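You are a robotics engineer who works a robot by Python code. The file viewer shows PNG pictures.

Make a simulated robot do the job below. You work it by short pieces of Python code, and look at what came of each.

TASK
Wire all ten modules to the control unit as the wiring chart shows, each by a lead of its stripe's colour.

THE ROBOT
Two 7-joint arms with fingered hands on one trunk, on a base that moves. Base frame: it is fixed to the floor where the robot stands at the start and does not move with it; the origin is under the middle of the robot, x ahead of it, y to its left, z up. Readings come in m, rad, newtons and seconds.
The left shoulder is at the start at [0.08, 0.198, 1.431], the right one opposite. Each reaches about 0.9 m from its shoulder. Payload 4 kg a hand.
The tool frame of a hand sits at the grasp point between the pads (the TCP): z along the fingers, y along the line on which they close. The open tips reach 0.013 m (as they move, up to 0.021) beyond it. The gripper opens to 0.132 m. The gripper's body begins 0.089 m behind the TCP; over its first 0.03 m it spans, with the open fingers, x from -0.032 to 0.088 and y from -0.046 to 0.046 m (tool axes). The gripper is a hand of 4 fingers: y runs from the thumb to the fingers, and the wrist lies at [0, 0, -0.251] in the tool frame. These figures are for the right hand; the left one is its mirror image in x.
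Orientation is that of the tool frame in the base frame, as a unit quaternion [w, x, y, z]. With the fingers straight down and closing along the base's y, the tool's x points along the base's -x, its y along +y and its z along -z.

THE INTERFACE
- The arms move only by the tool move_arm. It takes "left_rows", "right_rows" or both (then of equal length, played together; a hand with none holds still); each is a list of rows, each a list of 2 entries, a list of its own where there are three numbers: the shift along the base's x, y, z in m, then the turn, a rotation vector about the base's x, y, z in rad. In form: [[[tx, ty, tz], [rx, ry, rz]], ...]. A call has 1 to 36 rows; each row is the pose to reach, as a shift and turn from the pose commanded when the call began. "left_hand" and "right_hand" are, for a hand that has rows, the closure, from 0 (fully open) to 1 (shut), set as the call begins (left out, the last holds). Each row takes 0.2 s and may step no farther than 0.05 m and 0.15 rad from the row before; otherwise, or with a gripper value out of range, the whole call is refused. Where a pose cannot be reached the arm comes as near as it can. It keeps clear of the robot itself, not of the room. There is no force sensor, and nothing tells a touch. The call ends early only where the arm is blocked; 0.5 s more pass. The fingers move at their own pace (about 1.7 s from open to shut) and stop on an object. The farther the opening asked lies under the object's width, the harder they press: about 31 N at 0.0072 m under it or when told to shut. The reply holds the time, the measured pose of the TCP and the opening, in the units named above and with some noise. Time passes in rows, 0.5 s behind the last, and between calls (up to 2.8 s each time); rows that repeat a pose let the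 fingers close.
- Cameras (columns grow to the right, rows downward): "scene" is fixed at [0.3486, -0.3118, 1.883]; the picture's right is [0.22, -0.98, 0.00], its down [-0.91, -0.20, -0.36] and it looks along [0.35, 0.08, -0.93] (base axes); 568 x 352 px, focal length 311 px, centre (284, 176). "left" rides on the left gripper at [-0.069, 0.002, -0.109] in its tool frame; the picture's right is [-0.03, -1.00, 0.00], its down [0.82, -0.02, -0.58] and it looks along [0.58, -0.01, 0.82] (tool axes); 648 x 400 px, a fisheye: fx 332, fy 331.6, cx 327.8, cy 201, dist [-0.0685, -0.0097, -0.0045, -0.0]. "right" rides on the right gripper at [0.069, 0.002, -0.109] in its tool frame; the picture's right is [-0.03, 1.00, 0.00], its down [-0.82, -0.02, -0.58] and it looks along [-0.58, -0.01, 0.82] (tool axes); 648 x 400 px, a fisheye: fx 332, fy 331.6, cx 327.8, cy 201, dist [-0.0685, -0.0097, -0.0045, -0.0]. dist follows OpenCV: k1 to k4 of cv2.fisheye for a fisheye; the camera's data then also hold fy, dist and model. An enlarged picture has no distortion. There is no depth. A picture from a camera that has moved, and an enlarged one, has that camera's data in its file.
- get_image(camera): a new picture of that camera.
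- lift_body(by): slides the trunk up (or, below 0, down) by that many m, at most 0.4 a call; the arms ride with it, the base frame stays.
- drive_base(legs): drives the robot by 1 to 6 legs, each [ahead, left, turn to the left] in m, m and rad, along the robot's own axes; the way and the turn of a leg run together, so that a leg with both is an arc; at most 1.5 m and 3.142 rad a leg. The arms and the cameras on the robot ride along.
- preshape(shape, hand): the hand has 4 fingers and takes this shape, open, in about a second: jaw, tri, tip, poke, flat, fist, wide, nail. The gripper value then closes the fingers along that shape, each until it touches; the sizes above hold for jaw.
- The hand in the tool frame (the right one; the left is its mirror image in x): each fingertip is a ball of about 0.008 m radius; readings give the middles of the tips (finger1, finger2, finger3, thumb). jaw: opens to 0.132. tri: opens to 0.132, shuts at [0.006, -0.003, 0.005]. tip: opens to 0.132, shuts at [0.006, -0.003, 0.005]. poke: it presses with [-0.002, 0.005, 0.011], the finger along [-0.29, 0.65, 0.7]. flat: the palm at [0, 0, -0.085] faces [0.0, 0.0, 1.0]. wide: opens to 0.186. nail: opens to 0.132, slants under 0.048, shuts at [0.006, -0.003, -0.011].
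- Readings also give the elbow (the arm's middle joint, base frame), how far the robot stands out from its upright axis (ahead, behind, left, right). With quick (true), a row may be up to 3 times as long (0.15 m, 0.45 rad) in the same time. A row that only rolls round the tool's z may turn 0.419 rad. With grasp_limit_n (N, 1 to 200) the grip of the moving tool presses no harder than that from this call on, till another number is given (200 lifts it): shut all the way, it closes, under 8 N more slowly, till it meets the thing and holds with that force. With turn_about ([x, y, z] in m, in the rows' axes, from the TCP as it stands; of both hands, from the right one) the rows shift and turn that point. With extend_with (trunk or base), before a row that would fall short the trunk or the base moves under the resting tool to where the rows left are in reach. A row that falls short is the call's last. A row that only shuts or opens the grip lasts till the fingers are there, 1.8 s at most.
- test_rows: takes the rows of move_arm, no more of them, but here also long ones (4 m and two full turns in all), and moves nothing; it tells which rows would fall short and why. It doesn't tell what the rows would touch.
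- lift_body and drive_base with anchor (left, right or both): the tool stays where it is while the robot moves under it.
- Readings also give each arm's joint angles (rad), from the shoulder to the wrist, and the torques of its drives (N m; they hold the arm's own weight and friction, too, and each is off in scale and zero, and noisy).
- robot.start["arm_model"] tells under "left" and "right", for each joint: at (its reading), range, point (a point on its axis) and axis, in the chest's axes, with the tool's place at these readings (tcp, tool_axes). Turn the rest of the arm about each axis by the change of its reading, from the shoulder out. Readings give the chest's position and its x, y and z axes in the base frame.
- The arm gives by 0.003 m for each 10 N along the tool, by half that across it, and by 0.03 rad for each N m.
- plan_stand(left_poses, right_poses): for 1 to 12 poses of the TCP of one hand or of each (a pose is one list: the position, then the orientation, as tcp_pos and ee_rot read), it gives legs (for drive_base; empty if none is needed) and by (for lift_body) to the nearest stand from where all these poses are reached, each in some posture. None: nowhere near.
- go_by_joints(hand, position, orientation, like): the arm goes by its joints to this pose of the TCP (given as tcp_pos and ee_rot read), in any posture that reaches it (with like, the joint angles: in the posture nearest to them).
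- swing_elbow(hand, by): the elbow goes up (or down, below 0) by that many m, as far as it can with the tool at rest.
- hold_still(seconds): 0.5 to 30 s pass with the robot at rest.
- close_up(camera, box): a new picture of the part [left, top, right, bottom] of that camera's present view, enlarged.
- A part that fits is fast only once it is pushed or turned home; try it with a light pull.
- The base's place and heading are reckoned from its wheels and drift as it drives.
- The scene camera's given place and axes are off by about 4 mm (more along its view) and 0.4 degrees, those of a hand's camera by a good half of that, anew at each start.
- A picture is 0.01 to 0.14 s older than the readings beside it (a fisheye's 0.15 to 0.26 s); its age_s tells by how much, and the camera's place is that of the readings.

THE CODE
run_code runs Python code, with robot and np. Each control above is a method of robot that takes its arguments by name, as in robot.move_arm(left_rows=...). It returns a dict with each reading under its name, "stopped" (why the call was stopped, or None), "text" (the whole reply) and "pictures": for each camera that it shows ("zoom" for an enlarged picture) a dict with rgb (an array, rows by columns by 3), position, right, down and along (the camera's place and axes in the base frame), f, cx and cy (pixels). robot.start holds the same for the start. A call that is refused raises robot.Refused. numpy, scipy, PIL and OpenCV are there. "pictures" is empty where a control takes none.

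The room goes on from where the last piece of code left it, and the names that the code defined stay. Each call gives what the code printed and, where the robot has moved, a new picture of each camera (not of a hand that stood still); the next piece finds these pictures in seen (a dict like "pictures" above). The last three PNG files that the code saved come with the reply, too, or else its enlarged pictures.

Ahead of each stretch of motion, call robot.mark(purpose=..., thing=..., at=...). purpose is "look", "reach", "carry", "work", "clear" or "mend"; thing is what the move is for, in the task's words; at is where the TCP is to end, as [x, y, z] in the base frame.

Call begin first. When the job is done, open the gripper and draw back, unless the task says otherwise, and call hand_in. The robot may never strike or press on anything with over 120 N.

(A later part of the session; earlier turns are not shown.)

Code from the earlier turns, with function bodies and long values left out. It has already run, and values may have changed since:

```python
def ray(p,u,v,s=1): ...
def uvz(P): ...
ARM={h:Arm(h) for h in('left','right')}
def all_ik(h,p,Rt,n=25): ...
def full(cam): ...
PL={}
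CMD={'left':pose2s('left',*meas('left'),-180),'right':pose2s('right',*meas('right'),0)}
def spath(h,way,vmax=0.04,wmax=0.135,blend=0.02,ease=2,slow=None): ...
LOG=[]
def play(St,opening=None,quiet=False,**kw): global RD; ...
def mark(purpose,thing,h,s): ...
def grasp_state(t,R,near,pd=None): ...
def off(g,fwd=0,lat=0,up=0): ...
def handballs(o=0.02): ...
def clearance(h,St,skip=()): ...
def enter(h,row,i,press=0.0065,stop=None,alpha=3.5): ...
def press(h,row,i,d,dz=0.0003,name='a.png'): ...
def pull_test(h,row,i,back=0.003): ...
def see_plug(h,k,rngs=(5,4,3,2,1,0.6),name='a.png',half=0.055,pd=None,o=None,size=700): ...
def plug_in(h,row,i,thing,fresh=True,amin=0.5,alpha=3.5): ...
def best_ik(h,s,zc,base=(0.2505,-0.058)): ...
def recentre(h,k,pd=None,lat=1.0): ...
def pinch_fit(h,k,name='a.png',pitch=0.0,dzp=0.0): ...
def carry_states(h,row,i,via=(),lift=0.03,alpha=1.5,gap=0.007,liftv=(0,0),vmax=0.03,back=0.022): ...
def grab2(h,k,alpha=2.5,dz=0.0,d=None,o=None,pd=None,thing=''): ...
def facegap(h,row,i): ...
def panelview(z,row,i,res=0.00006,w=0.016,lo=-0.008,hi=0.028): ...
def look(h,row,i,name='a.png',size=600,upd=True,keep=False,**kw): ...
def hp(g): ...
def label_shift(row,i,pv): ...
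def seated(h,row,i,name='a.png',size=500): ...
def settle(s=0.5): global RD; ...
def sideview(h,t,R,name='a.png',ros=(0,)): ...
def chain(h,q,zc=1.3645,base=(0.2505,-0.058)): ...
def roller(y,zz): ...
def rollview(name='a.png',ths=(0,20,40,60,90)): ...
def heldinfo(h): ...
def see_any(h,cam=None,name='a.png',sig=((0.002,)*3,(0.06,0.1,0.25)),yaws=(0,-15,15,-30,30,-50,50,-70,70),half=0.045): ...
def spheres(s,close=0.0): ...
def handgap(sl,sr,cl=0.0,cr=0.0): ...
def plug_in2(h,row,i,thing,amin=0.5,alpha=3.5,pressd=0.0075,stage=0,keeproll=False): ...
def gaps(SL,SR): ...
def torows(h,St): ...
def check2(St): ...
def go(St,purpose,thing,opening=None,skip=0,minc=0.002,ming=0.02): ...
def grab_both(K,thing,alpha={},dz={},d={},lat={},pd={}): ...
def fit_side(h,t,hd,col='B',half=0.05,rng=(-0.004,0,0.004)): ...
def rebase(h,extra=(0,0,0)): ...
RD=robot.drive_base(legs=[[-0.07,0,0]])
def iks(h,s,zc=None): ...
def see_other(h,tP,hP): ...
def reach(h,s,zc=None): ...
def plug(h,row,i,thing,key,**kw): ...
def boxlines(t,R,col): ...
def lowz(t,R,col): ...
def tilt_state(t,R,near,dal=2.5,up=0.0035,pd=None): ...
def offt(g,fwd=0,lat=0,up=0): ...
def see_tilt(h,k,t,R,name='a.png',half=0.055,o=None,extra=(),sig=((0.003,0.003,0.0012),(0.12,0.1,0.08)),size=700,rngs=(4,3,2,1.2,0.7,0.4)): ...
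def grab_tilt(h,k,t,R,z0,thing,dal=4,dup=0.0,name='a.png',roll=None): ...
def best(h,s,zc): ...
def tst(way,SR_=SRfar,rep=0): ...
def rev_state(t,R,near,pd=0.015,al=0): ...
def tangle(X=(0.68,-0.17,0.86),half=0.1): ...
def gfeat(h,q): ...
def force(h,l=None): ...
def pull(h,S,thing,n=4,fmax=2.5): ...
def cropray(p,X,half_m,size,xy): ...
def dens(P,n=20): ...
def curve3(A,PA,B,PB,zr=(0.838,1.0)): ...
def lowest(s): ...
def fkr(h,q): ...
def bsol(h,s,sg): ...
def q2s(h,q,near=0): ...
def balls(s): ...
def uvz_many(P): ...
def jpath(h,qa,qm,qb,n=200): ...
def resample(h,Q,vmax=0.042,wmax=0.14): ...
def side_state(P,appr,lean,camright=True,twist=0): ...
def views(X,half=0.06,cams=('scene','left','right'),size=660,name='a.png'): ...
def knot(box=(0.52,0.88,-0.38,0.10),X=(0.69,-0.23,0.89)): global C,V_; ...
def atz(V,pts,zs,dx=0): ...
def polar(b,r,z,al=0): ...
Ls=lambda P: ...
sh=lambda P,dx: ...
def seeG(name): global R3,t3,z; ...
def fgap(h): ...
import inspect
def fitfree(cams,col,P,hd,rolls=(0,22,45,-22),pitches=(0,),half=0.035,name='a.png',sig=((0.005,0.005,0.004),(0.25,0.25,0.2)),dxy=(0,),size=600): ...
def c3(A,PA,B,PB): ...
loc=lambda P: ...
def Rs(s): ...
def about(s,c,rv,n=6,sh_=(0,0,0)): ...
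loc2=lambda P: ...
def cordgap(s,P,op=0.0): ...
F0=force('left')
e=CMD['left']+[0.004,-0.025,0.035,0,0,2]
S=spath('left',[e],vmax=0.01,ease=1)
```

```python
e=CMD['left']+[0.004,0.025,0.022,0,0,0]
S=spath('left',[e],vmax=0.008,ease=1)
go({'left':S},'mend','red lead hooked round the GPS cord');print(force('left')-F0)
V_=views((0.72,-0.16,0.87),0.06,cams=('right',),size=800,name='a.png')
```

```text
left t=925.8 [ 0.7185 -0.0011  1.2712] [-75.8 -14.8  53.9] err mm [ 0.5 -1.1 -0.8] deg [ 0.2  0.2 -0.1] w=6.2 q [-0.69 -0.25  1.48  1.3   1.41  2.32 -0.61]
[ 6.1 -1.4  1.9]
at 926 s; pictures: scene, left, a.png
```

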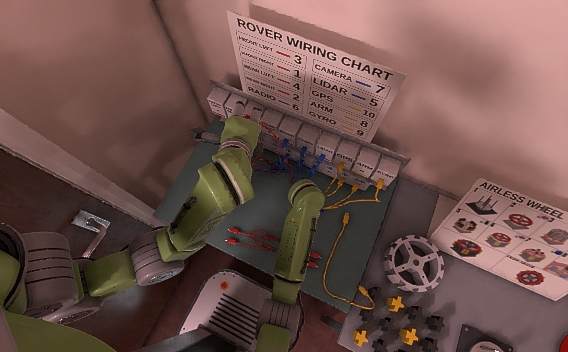

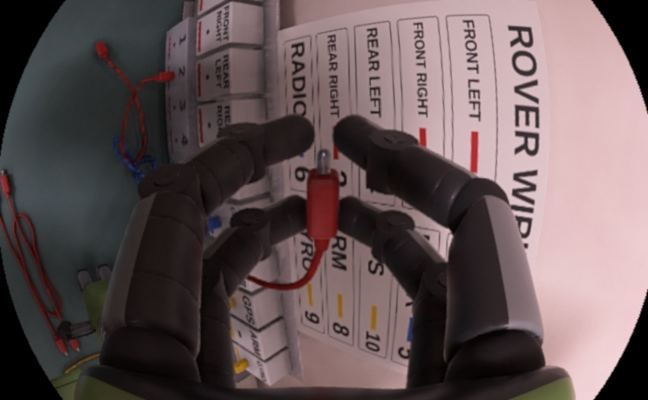

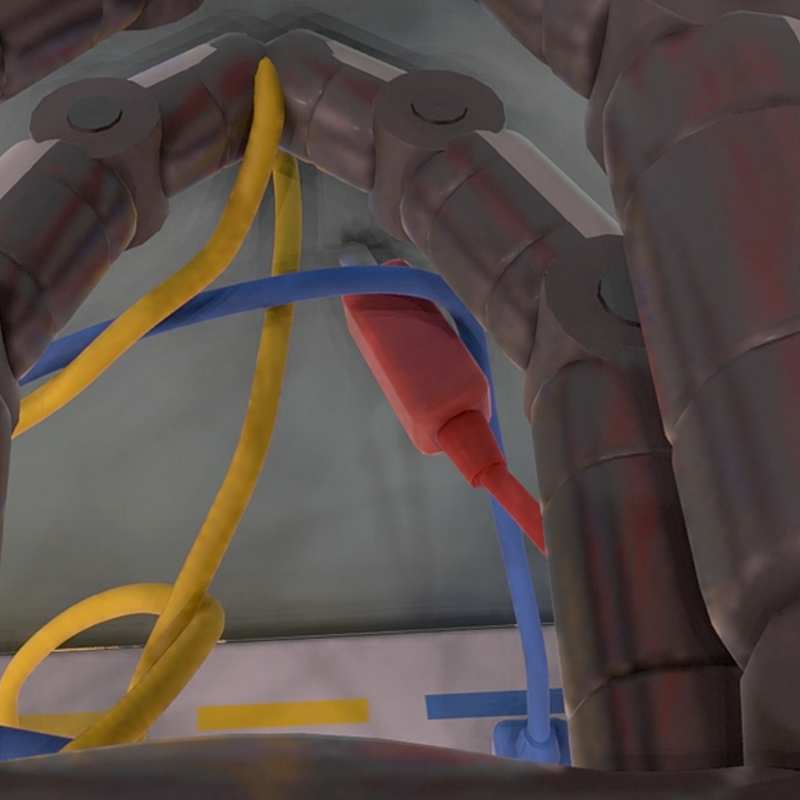

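```python
c=CMD['left'];S=spath('left',[c+[0,0.03,0.012,0,0,0],[0.655,0.075,1.285,-76,-15,54]],vmax=0.014,ease=1)
go({'left':S},'carry','red lead, freed');print(force('left')-F0)
settle(1.0)
V_=views((0.70,-0.10,0.89),0.12,cams=('scene','right'),size=900,name='a.png')
```

```text
left t=930.6 [0.6567 0.0744 1.2842] [-76.  -14.9  53.9] err mm [ 1.7 -0.6 -0.8] deg [ 0.   0.1 -0.1] w=6.2 q [-0.61 -0.52  1.54  1.69  1.31  2.48 -0.89]
[14.7  1.   0.2]
at 933 s; pictures: scene, left, a.png
```

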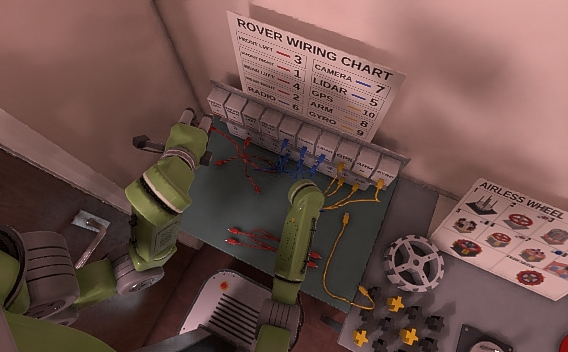

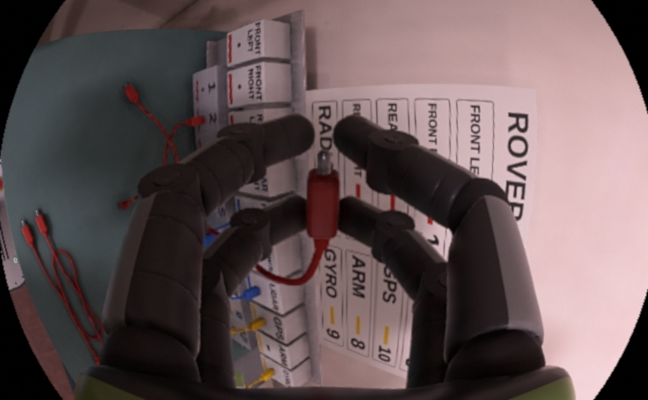

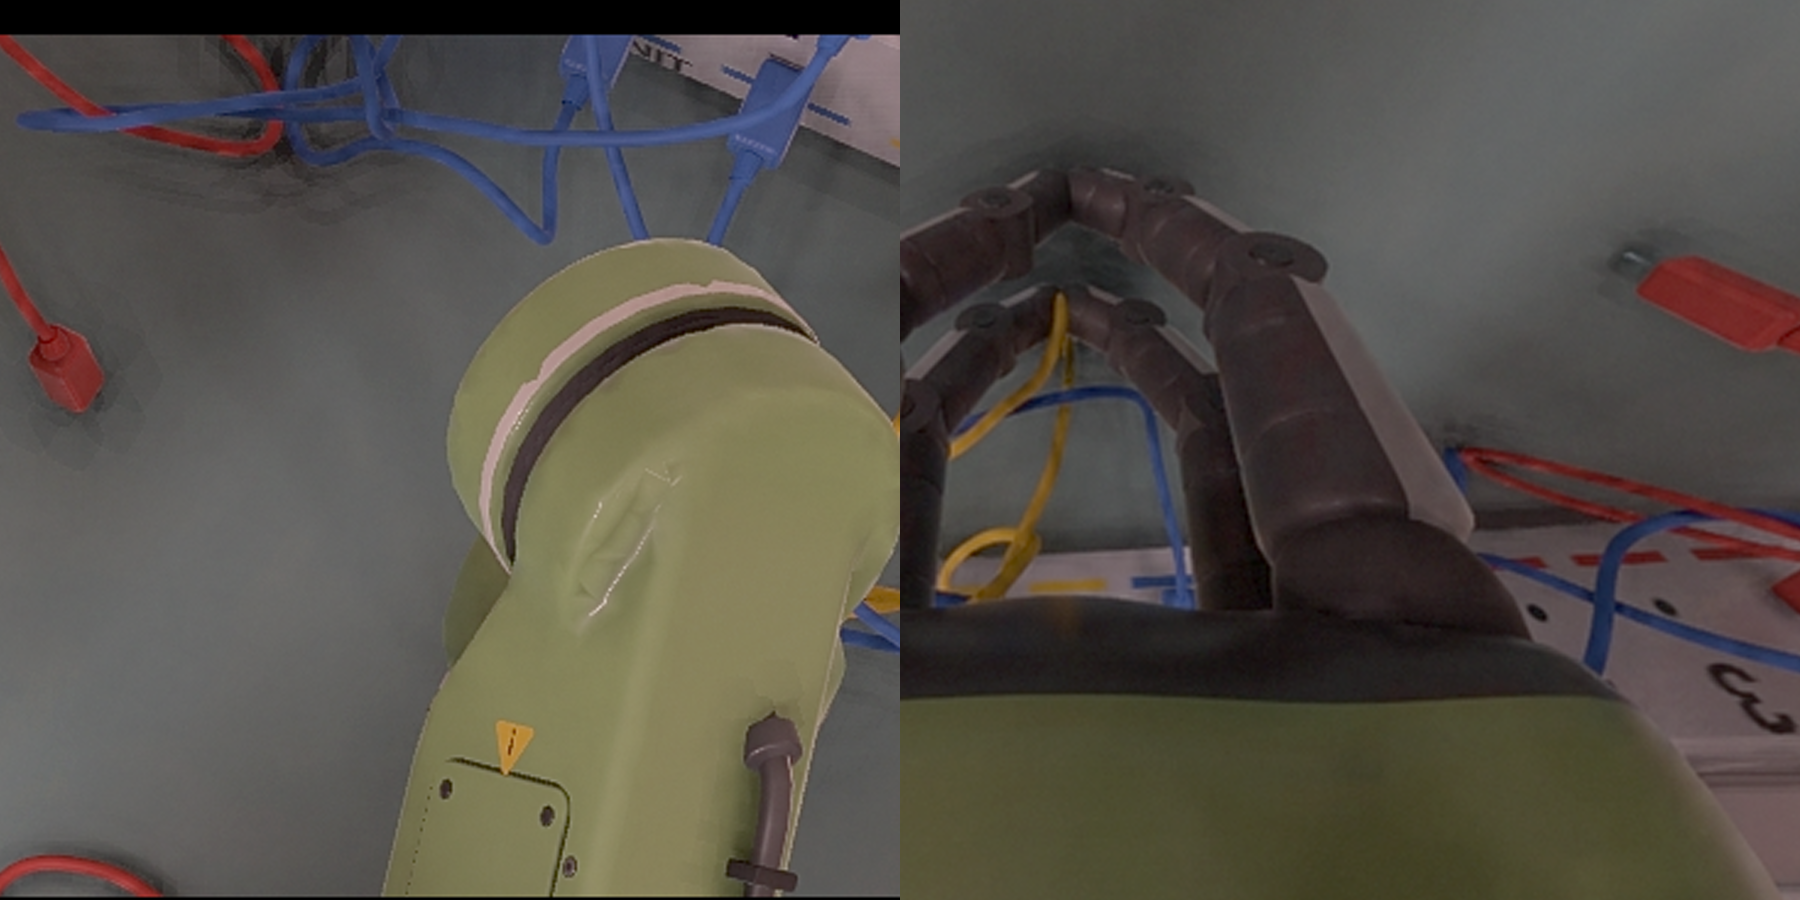

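```python
l=LOG[-1];print([k for k in l.keys()]);print(uvz(np.array(l['left_elbow'])),l['left_joint torques'])
VS=views((0.76,0.06,0.90),0.16,cams=('scene',),size=1100,name='a.png')
VL=views((0.76,0.06,0.90),0.16,cams=('left','right'),size=950,name='b.png')
```

```text
['stopped', 'text', 'time', 'left_tcp_pos', 'left_ee_rot', 'left_width', 'left_shape', 'left_fingertips', 'left_joint angles', 'left_joint torques', 'left_elbow', 'right_tcp_pos', 'right_ee_rot', 'right_width', 'right_shape', 'right_fingertips', 'right_joint angles', 'right_joint torques', 'right_elbow', 'trunk travel left (down, up)', 'robot x, y, heading', 'stands out', 'chest position', 'chest axes']
[0.325  0.0994 1.1716] [0.09, 5.08, 10.89, 2.66, -0.54, -0.65, 0.1]
at 936 s; pictures: a.png, b.png
```

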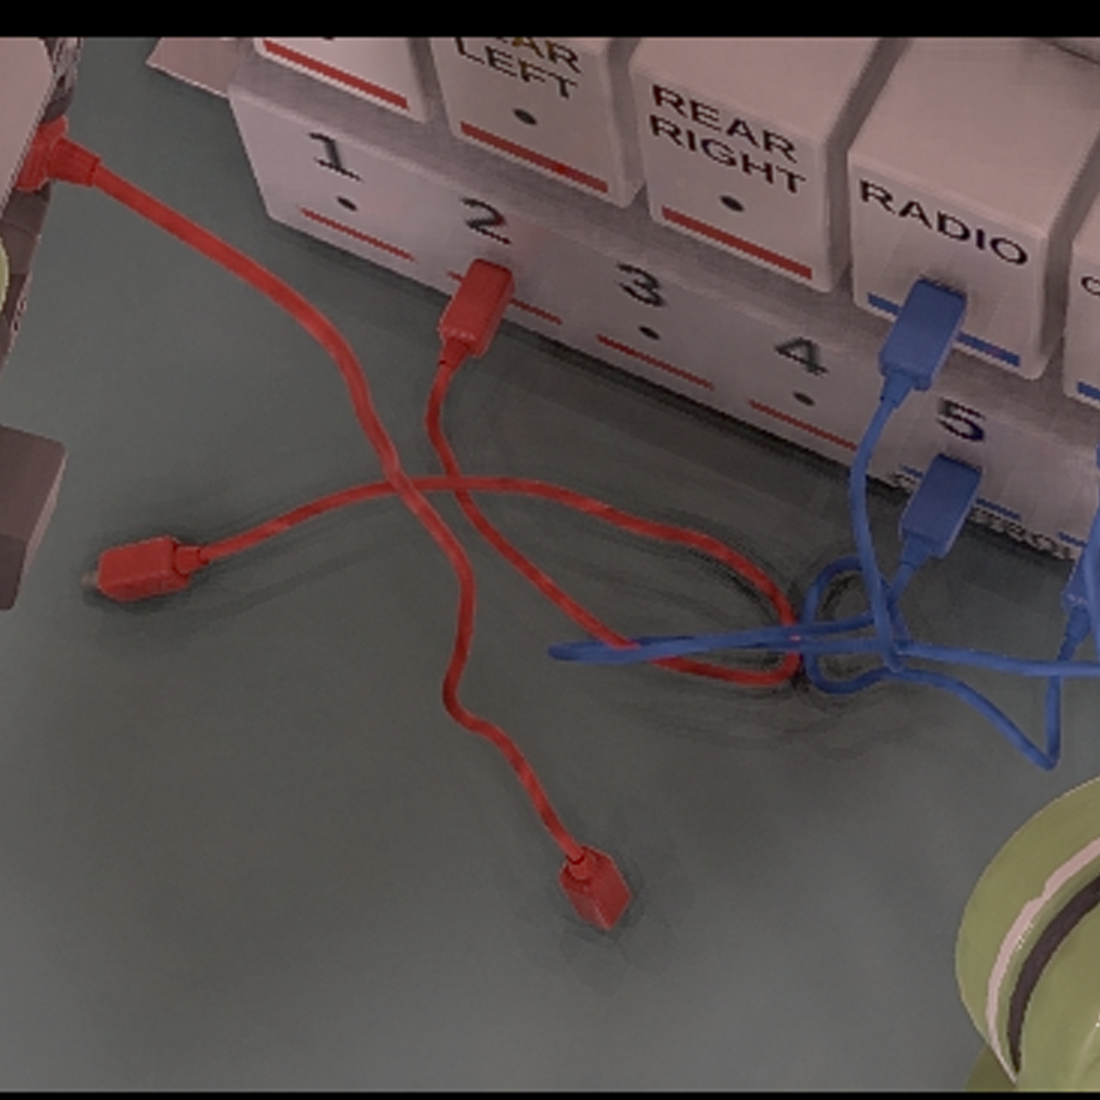

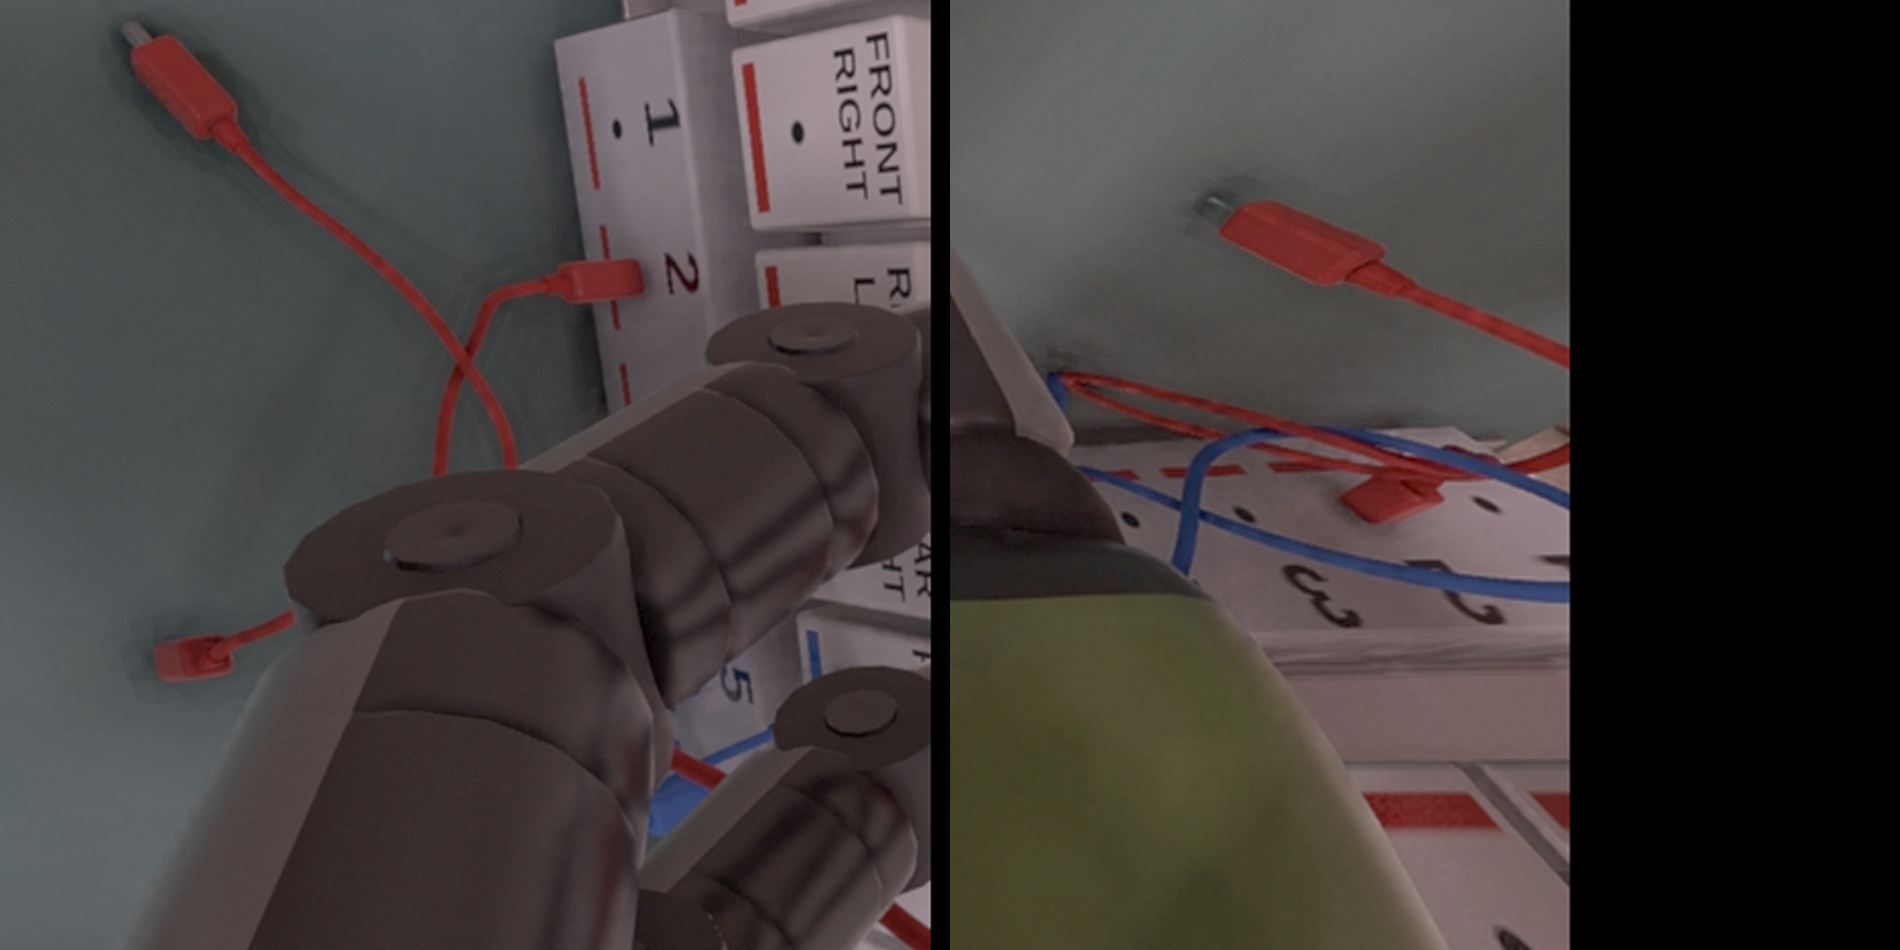

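```python
wayL=[[0.652,0.165,1.275,-76,-10,48],[0.652,0.215,1.13,-62,0,22],[0.645,0.245,1.0,-25,0,0],[0.60,0.245,0.93,25,0,0],[0.572,0.19,0.885,72,0,0],[0.57,0.135,0.862,88,0,0]]
SL=spath('left',wayL,vmax=0.03,wmax=0.13);print(len(SL),check2({'left':SL}),clearance('left',SL))
c=CMD['right'];wayR=[c+[-0.012,0,0.004,0,0,0],[0.635,-0.19,0.885,0,2.5,0],[0.635,-0.30,0.89,9,2.5,0]]
SR=np.r_[[c,c],spath('right',wayR,vmax=0.03)];print(len(SR),check2({'right':SR}),gaps(SL,SR))
```

```text
31 every row is in reach
left fingertips at the last pose, as now bent (base frame): [[0.588, -0.031, 0.862], [0.597, 0.004, 0.862], [0.575, 0.009, 0.862], [0.566, -0.026, 0.862]] (0.0434, 'door', 14, 20)
10 every row is in reach
right fingertips at the last pose, as now bent (base frame): [[0.518, -0.423, 0.89], [0.554, -0.429, 0.891], [0.553, -0.437, 0.891], [0.518, -0.432, 0.891]] 0.2343
at 938 s; pictures: scene
```

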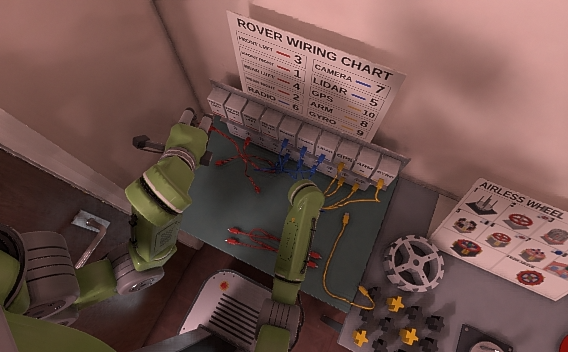

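```python
mark('carry','red lead, to wait at the front left','left',SL[-1])
play({'left':SL[:15],'right':SR},{'right':0.0235});print(uvz(np.array(LOG[-1]['left_elbow'])),LOG[-1]['stands out'])
```

```text
left t=941.9 [0.643  0.2434 0.9983] [-22.4   0.1   0. ] err mm [ 0.3 -1.3  0.8] deg [ 0.3  0.1 -0.2] w=6.2 q [ 0.3  -0.42  1.35  1.1   1.97  2.73 -0.28]
right t=941.9 [ 0.6349 -0.3018  0.8909] [ 8.7  0.5 -0.1] err mm [-0.1 -1.8  0.9] deg [-0.3 -2.  -0.1] w=21.9 q [ 0.14 -0.3   0.75  1.47  2.21  2.44  0.34]
[0.3493 0.1698 1.1528] [0.492, 0.275, 0.37, 0.312]
at 942 s; pictures: scene, right, left
```

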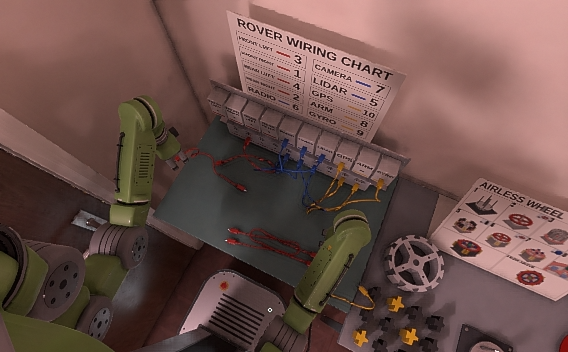

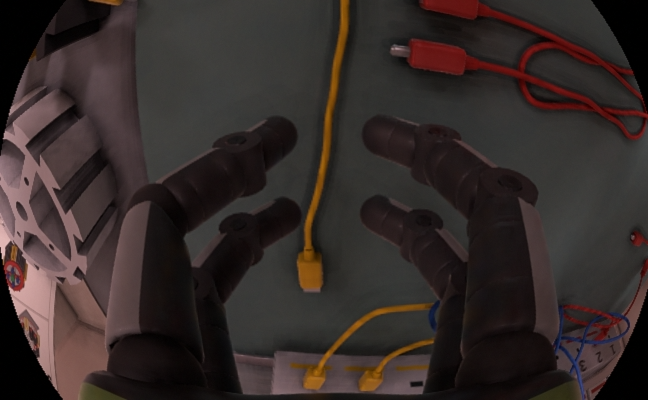

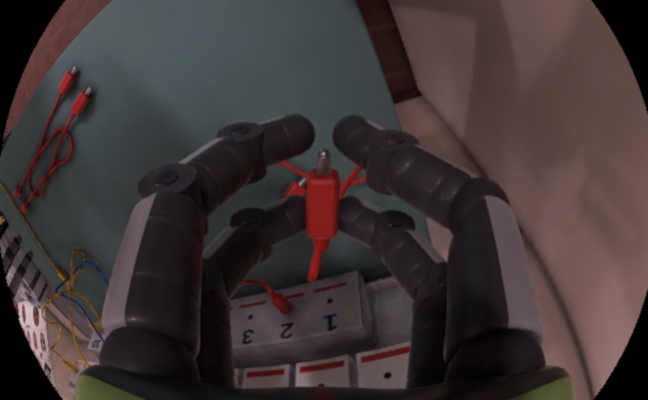

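```python
VS=views((0.66,0.17,0.88),0.16,cams=('scene',),size=1000,name='a.png')
VL=views((0.68,0.21,0.88),0.12,cams=('left',),size=900,name='b.png')
```

```text
at 942 s; pictures: a.png, b.png
```

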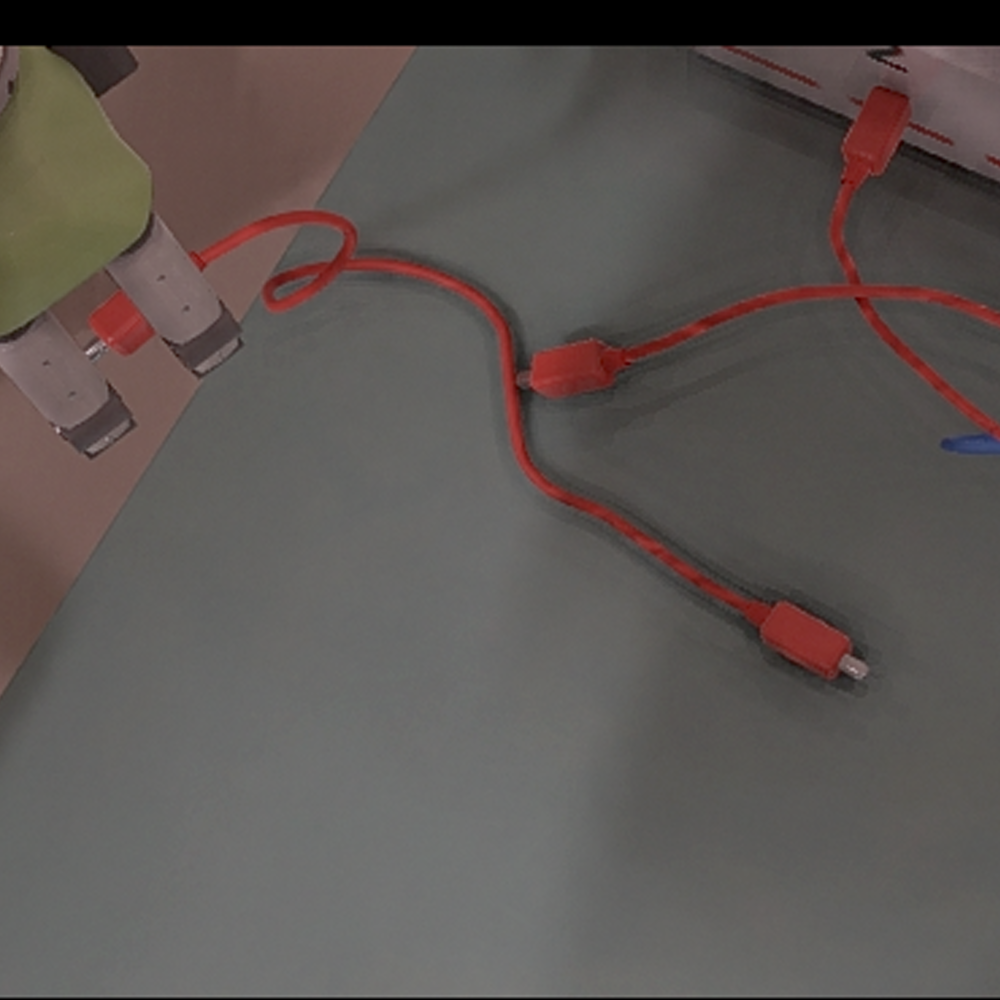

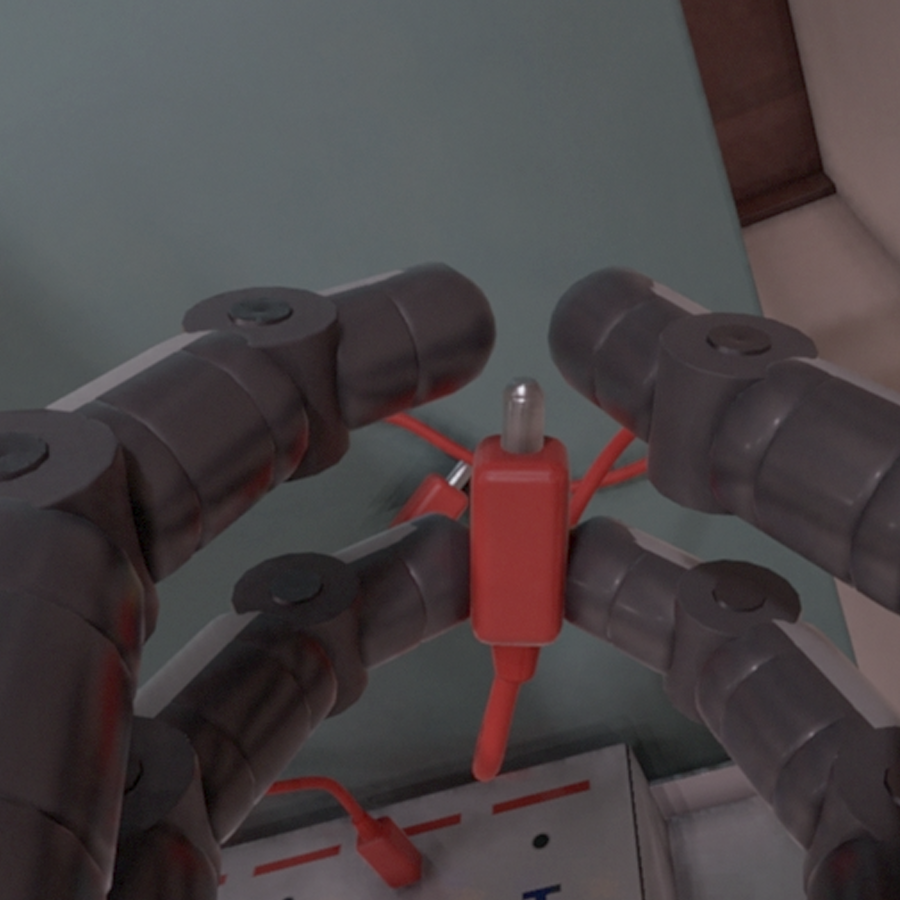

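```python
S=spath('left',[[0.585,0.245,0.93,25,0,0],[0.553,0.19,0.885,70,0,0],[0.555,0.135,0.862,82,0,0],[0.555,0.13,0.8525,82,0,0]],vmax=0.03,wmax=0.13,slow=(0.012,0.005))
go({'left':S},'carry','red lead, to wait at the front left');print(uvz(np.array(LOG[-1]['left_elbow'])),LOG[-1]['stands out'],force('left'))
VS=views((0.62,0.17,0.86),0.16,cams=('scene',),size=900,name='a.png')
```

```text
left t=945.9 [0.5559 0.1289 0.8532] [82.2 -0.   0. ] err mm [ 0.9 -1.1  0.7] deg [ 0.2 -0.   0. ] w=6.0 q [-0.1  -0.37  0.44  1.79  2.26  2.37  2.22]
[0.251  0.1397 1.058 ] [0.492, 0.275, 0.275, 0.312] [-0.6  0.4  0.5]
at 946 s; pictures: scene, left, a.png
```

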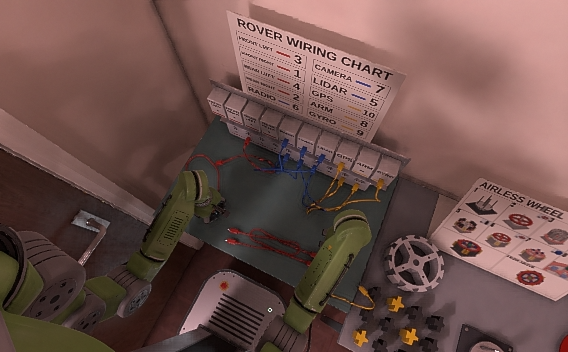

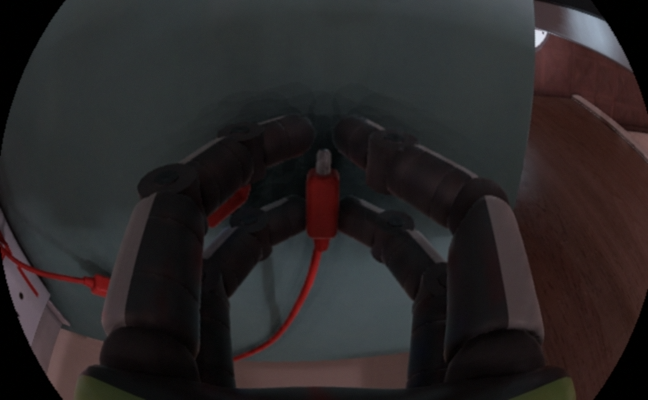

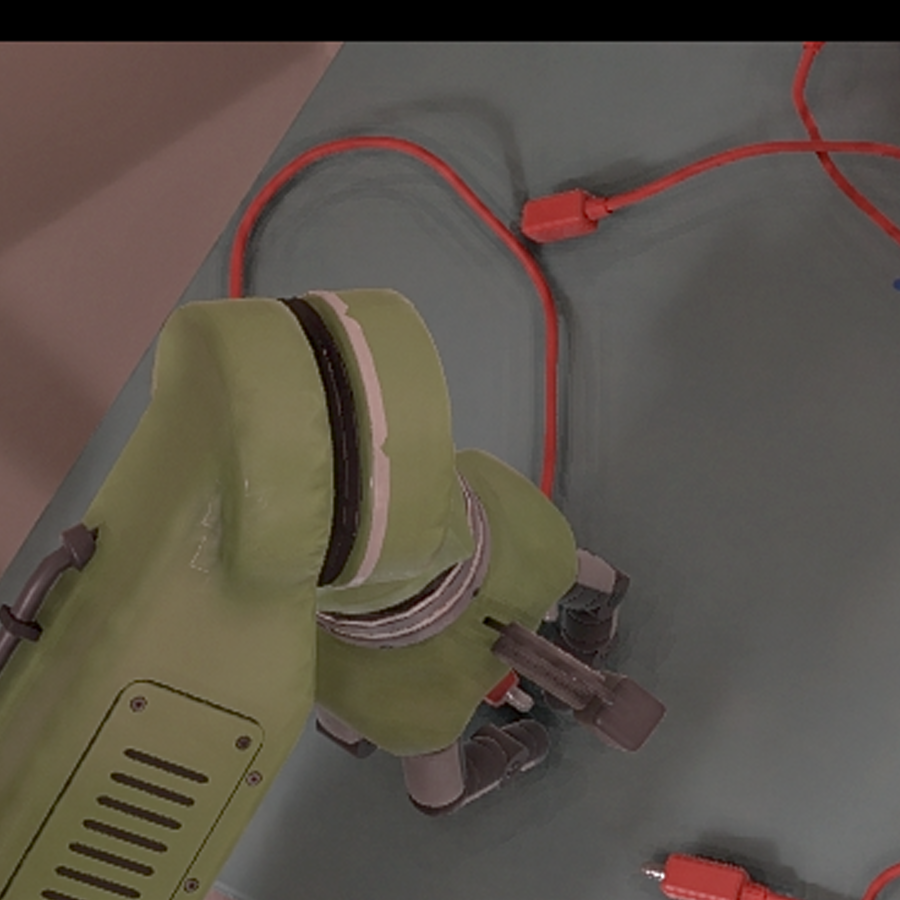

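```python
VL=views((0.58,0.135,0.848),0.05,cams=('scene','left'),size=900,name='a.png')
p=full('left');
for xy in ((245,190),(210,222)):
    o,d=ray(p,*xy);print(uvz(o+d*(0.85-o[2])/d[2]).round(4))
```

```text
[0.5866 0.1149 0.85  ]
[0.6083 0.1301 0.85  ]
at 946 s; pictures: a.png
```

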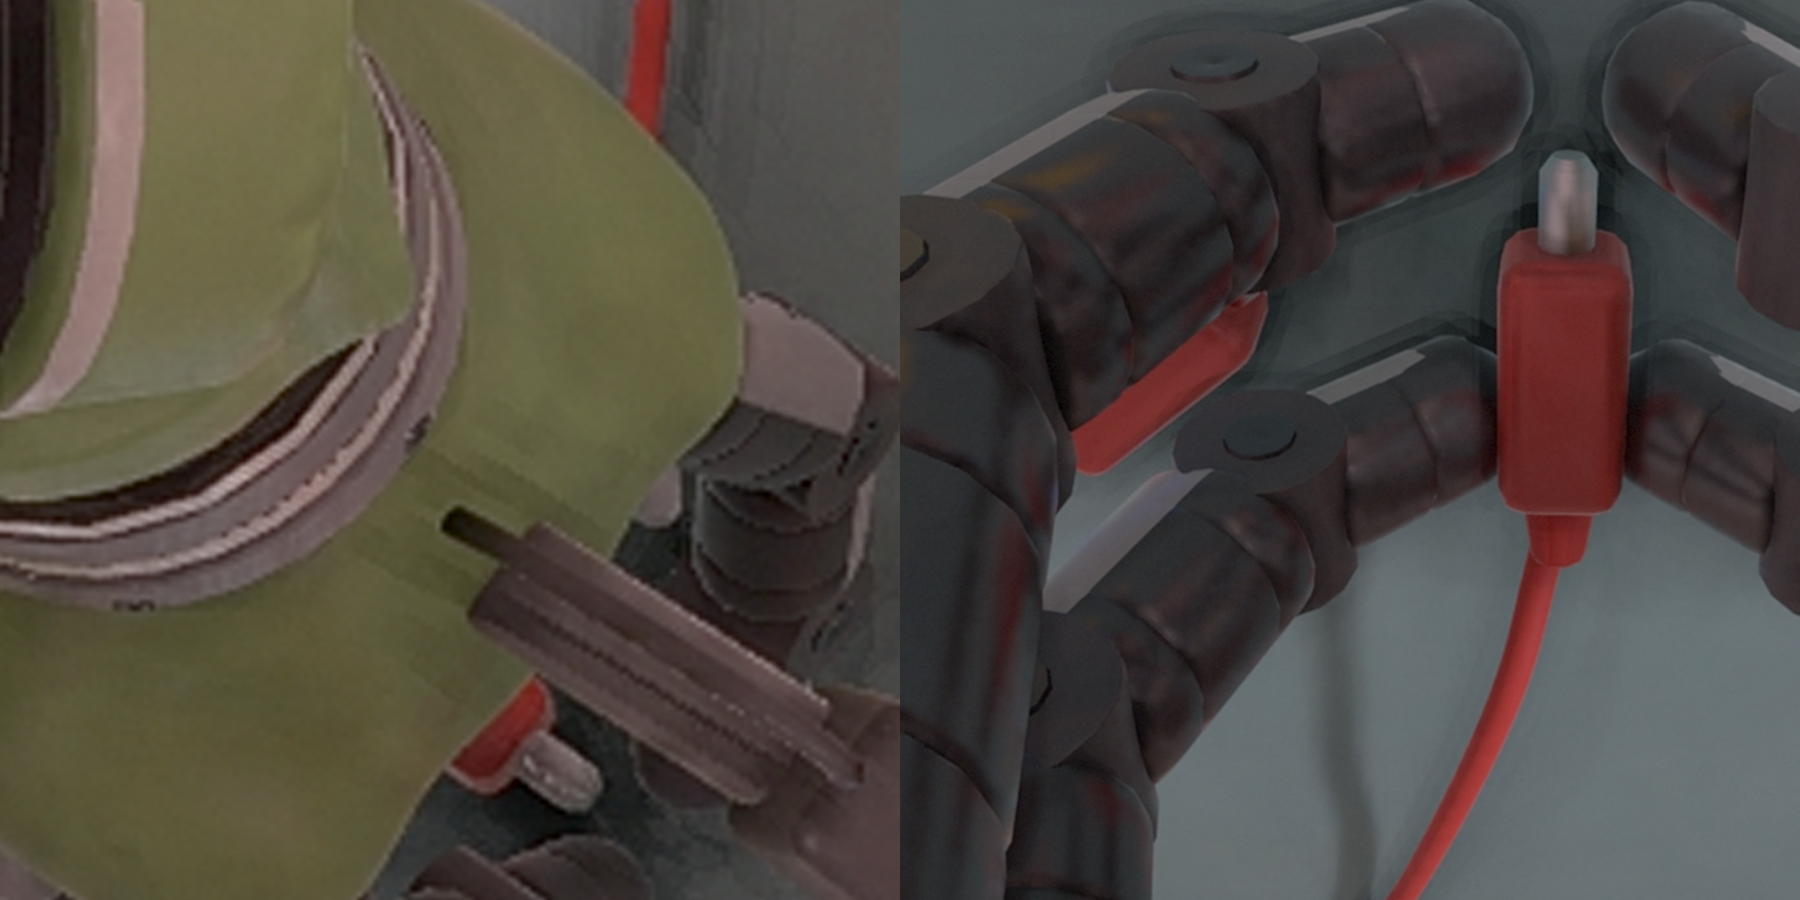

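```python
print({h:[(round(j['range'][0],2),round(j['range'][1],2)) for j in robot.start['arm_model'][h]['joints']] if 'joints' in robot.start['arm_model'][h] else robot.start['arm_model'][h].keys() for h in CMD})
def hdrange(h,P,al=2.5):
    out=[]
    for hd in range(-180,180,15):
        Q=iks(h,np.array([*P,hd,al,0]));Q=np.array(Q) if len(Q) else np.zeros((0,7))
        out.append((hd,len(Q)))
    return out
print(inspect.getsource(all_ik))
print(hdrange('left',(0.527,0.011,0.85)))
```

```text
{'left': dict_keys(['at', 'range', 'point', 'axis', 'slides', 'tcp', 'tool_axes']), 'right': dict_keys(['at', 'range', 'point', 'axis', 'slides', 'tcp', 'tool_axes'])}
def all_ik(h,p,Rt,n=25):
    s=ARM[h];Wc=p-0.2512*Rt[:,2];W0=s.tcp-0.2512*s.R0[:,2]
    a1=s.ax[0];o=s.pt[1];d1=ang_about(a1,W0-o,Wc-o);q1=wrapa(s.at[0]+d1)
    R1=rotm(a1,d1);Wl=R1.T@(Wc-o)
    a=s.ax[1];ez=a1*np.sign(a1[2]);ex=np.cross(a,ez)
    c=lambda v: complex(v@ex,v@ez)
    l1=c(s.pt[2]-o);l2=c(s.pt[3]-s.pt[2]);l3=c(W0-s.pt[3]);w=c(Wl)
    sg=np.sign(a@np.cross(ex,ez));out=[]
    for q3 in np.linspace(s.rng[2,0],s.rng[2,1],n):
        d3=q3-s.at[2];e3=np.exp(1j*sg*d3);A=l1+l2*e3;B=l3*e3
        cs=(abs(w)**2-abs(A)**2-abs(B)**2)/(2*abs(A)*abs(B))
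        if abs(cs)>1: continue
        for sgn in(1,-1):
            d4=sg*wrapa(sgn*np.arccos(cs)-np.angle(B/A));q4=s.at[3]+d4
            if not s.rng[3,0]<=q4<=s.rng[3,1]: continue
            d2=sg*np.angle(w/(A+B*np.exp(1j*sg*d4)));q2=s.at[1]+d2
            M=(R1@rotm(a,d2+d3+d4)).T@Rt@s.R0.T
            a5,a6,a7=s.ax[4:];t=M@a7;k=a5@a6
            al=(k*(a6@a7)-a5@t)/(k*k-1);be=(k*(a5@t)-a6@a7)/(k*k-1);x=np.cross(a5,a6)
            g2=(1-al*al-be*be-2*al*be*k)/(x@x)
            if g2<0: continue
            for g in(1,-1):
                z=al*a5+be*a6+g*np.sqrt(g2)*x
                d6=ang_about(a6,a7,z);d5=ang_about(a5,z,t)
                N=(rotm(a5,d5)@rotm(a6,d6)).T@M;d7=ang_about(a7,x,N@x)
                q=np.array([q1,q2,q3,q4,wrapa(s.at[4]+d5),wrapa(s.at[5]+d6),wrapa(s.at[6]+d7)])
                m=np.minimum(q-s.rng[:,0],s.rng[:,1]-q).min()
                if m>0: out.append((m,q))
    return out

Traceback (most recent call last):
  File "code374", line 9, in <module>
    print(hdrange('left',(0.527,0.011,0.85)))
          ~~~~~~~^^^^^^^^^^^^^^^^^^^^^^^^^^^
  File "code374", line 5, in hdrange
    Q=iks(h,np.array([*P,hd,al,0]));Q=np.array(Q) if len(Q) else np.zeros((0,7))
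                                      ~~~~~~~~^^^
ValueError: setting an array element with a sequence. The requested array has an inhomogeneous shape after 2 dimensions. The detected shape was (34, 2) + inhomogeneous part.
at 946 s; pictures: none, as the robot has not moved
```

```python
print(ARM['left'].rng.round(2),ARM['right'].rng.round(2),RD['chest position'])
def hdrange(h,P,al=2.5,ro=0,step=15):
    out=[]
    for hd in range(-180,180,step):
        Q=iks(h,np.array([*P,hd,al,ro]))
        if Q: m,q=max(Q,key=lambda x:x[0]);out.append('%d:%.2f(q7 %.1f)'%(hd,m,q[6]))
    return ' '.join(out)
for h,P in (('left',(0.527,0.011,0.85)),('left',(0.60,-0.1,0.85)),('left',(0.60,0.13,0.85)),('right',(0.527,0.011,0.85)),('right',(0.6,-0.1,0.85))): print(h,P,hdrange(h,P));print()
```

```text
[[-1.87  1.87]
 [-1.15  2.16]
 [-0.45  1.66]
 [ 0.03  2.57]
 [-2.86  2.86]
 [-2.86  2.86]
 [-3.    3.  ]] [[-1.87  1.87]
 [-1.15  2.16]
 [-0.45  1.66]
 [ 0.03  2.57]
 [-2.86  2.86]
 [-2.86  2.86]
 [-3.    3.  ]] [0.1688, -0.0946, 1.3768]
left (0.527, 0.011, 0.85) -180:0.54(q7 -2.0) -165:0.54(q7 -1.7) -150:0.53(q7 -1.5) -135:0.54(q7 -1.3) -120:0.55(q7 -2.4) -105:0.62(q7 -2.2) -90:0.61(q7 -2.0) -75:0.62(q7 -1.7) -60:0.63(q7 -1.4) -45:0.62(q7 -1.1) -30:0.62(q7 -0.8) -15:0.61(q7 -0.5) 0:0.62(q7 -0.3) 15:0.63(q7 0.0) 30:0.61(q7 0.3) 45:0.62(q7 0.6) 60:0.61(q7 0.8) 75:0.62(q7 1.1) 90:0.62(q7 1.3) 105:0.60(q7 1.6) 120:0.62(q7 1.8) 135:0.63(q7 2.1) 150:0.63(q7 2.3) 165:0.54(q7 -2.2)

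left (0.6, -0.1, 0.85) -180:0.54(q7 -1.8) -165:0.54(q7 -1.6) -150:0.53(q7 -1.3) -135:0.53(q7 -1.1) -120:0.67(q7 -2.3) -105:0.76(q7 -2.1) -90:0.76(q7 -1.9) -75:0.77(q7 -1.6) -60:0.77(q7 -1.3) -45:0.78(q7 -1.0) -30:0.78(q7 -0.8) -15:0.77(q7 -0.5) 0:0.77(q7 -0.2) 15:0.77(q7 0.1) 30:0.76(q7 0.4) 45:0.76(q7 0.6) 60:0.75(q7 0.9) 75:0.75(q7 1.1) 90:0.75(q7 1.4) 105:0.75(q7 1.6) 120:0.76(q7 1.9) 135:0.76(q7 2.1) 150:0.65(q7 2.4) 165:0.55(q7 -2.1)

left (0.6, 0.13, 0.85) -180:0.63(q7 2.3) -165:0.55(q7 -2.1) -150:0.53(q7 -1.9) -135:0.54(q7 -1.7) -120:0.54(q7 -1.4) -105:0.52(q7 -1.1) -90:0.61(q7 -2.4) -75:0.67(q7 -2.1) -60:0.69(q7 -1.9) -45:0.66(q7 -1.6) -30:0.67(q7 -1.3) -15:0.68(q7 -1.0) 0:0.68(q7 -0.8) 15:0.68(q7 -0.5) 30:0.67(q7 -0.2) 45:0.67(q7 0.1) 60:0.68(q7 0.3) 75:0.67(q7 0.6) 90:0.69(q7 0.9) 105:0.69(q7 1.1) 120:0.68(q7 1.4) 135:0.67(q7 1.6) 150:0.67(q7 1.9) 165:0.66(q7 2.1)

right (0.527, 0.011, 0.85) -180:0.54(q7 -1.7) -165:0.54(q7 -1.9) -150:0.54(q7 -2.2) -135:0.69(q7 2.3) -120:0.72(q7 2.1) -105:0.72(q7 1.8) -90:0.72(q7 1.6) -75:0.72(q7 1.3) -60:0.73(q7 1.1) -45:0.74(q7 0.8) -30:0.74(q7 0.5) -15:0.74(q7 0.3) 0:0.74(q7 -0.0) 15:0.73(q7 -0.3) 30:0.73(q7 -0.6) 45:0.74(q7 -0.8) 60:0.73(q7 -1.1) 75:0.73(q7 -1.4) 90:0.74(q7 -1.7) 105:0.74(q7 -2.0) 120:0.74(q7 -2.2) 135:0.60(q7 -2.4) 150:0.52(q7 -1.2) 165:0.53(q7 -1.4)

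right (0.6, -0.1, 0.85) -180:0.54(q7 -2.0) -165:0.56(q7 2.4) -150:0.71(q7 2.2) -135:0.71(q7 2.0) -120:0.71(q7 1.7) -105:0.72(q7 1.5) -90:0.72(q7 1.2) -75:0.73(q7 1.0) -60:0.74(q7 0.7) -45:0.74(q7 0.4) -30:0.74(q7 0.2) -15:0.72(q7 -0.1) 0:0.73(q7 -0.4) 15:0.73(q7 -0.7) 30:0.73(q7 -0.9) 45:0.73(q7 -1.2) 60:0.72(q7 -1.5) 75:0.73(q7 -1.8) 90:0.74(q7 -2.1) 105:0.69(q7 -2.3) 120:0.54(q7 -2.5) 135:0.53(q7 -1.3) 150:0.54(q7 -1.5) 165:0.54(q7 -1.8)
at 946 s; pictures: none, as the robot has not moved
```

```python
c=CMD['left']
g=grasp_state(*PL['R2a'],90);pre=off(g,0,0,0.04);print(g)
SL=np.r_[[c,c],spath('left',[c+[0,0,0.008,0,0,0],c+[-0.004,-0.01,0.04,2,0,0],pre])];print(check2({'left':SL}))
VS=views((0.72,-0.29,0.90),0.12,cams=('scene','right'),size=900,name='a.png')
```

```text
[  0.5278   0.0106   0.8501 106.3947   2.5      0.    ]
every row is in reach
left fingertips at the last pose, as now bent (base frame): [[0.531, -0.141, 0.889], [0.53, -0.105, 0.89], [0.507, -0.107, 0.89], [0.509, -0.143, 0.888]]
at 946 s; pictures: scene, a.png
```

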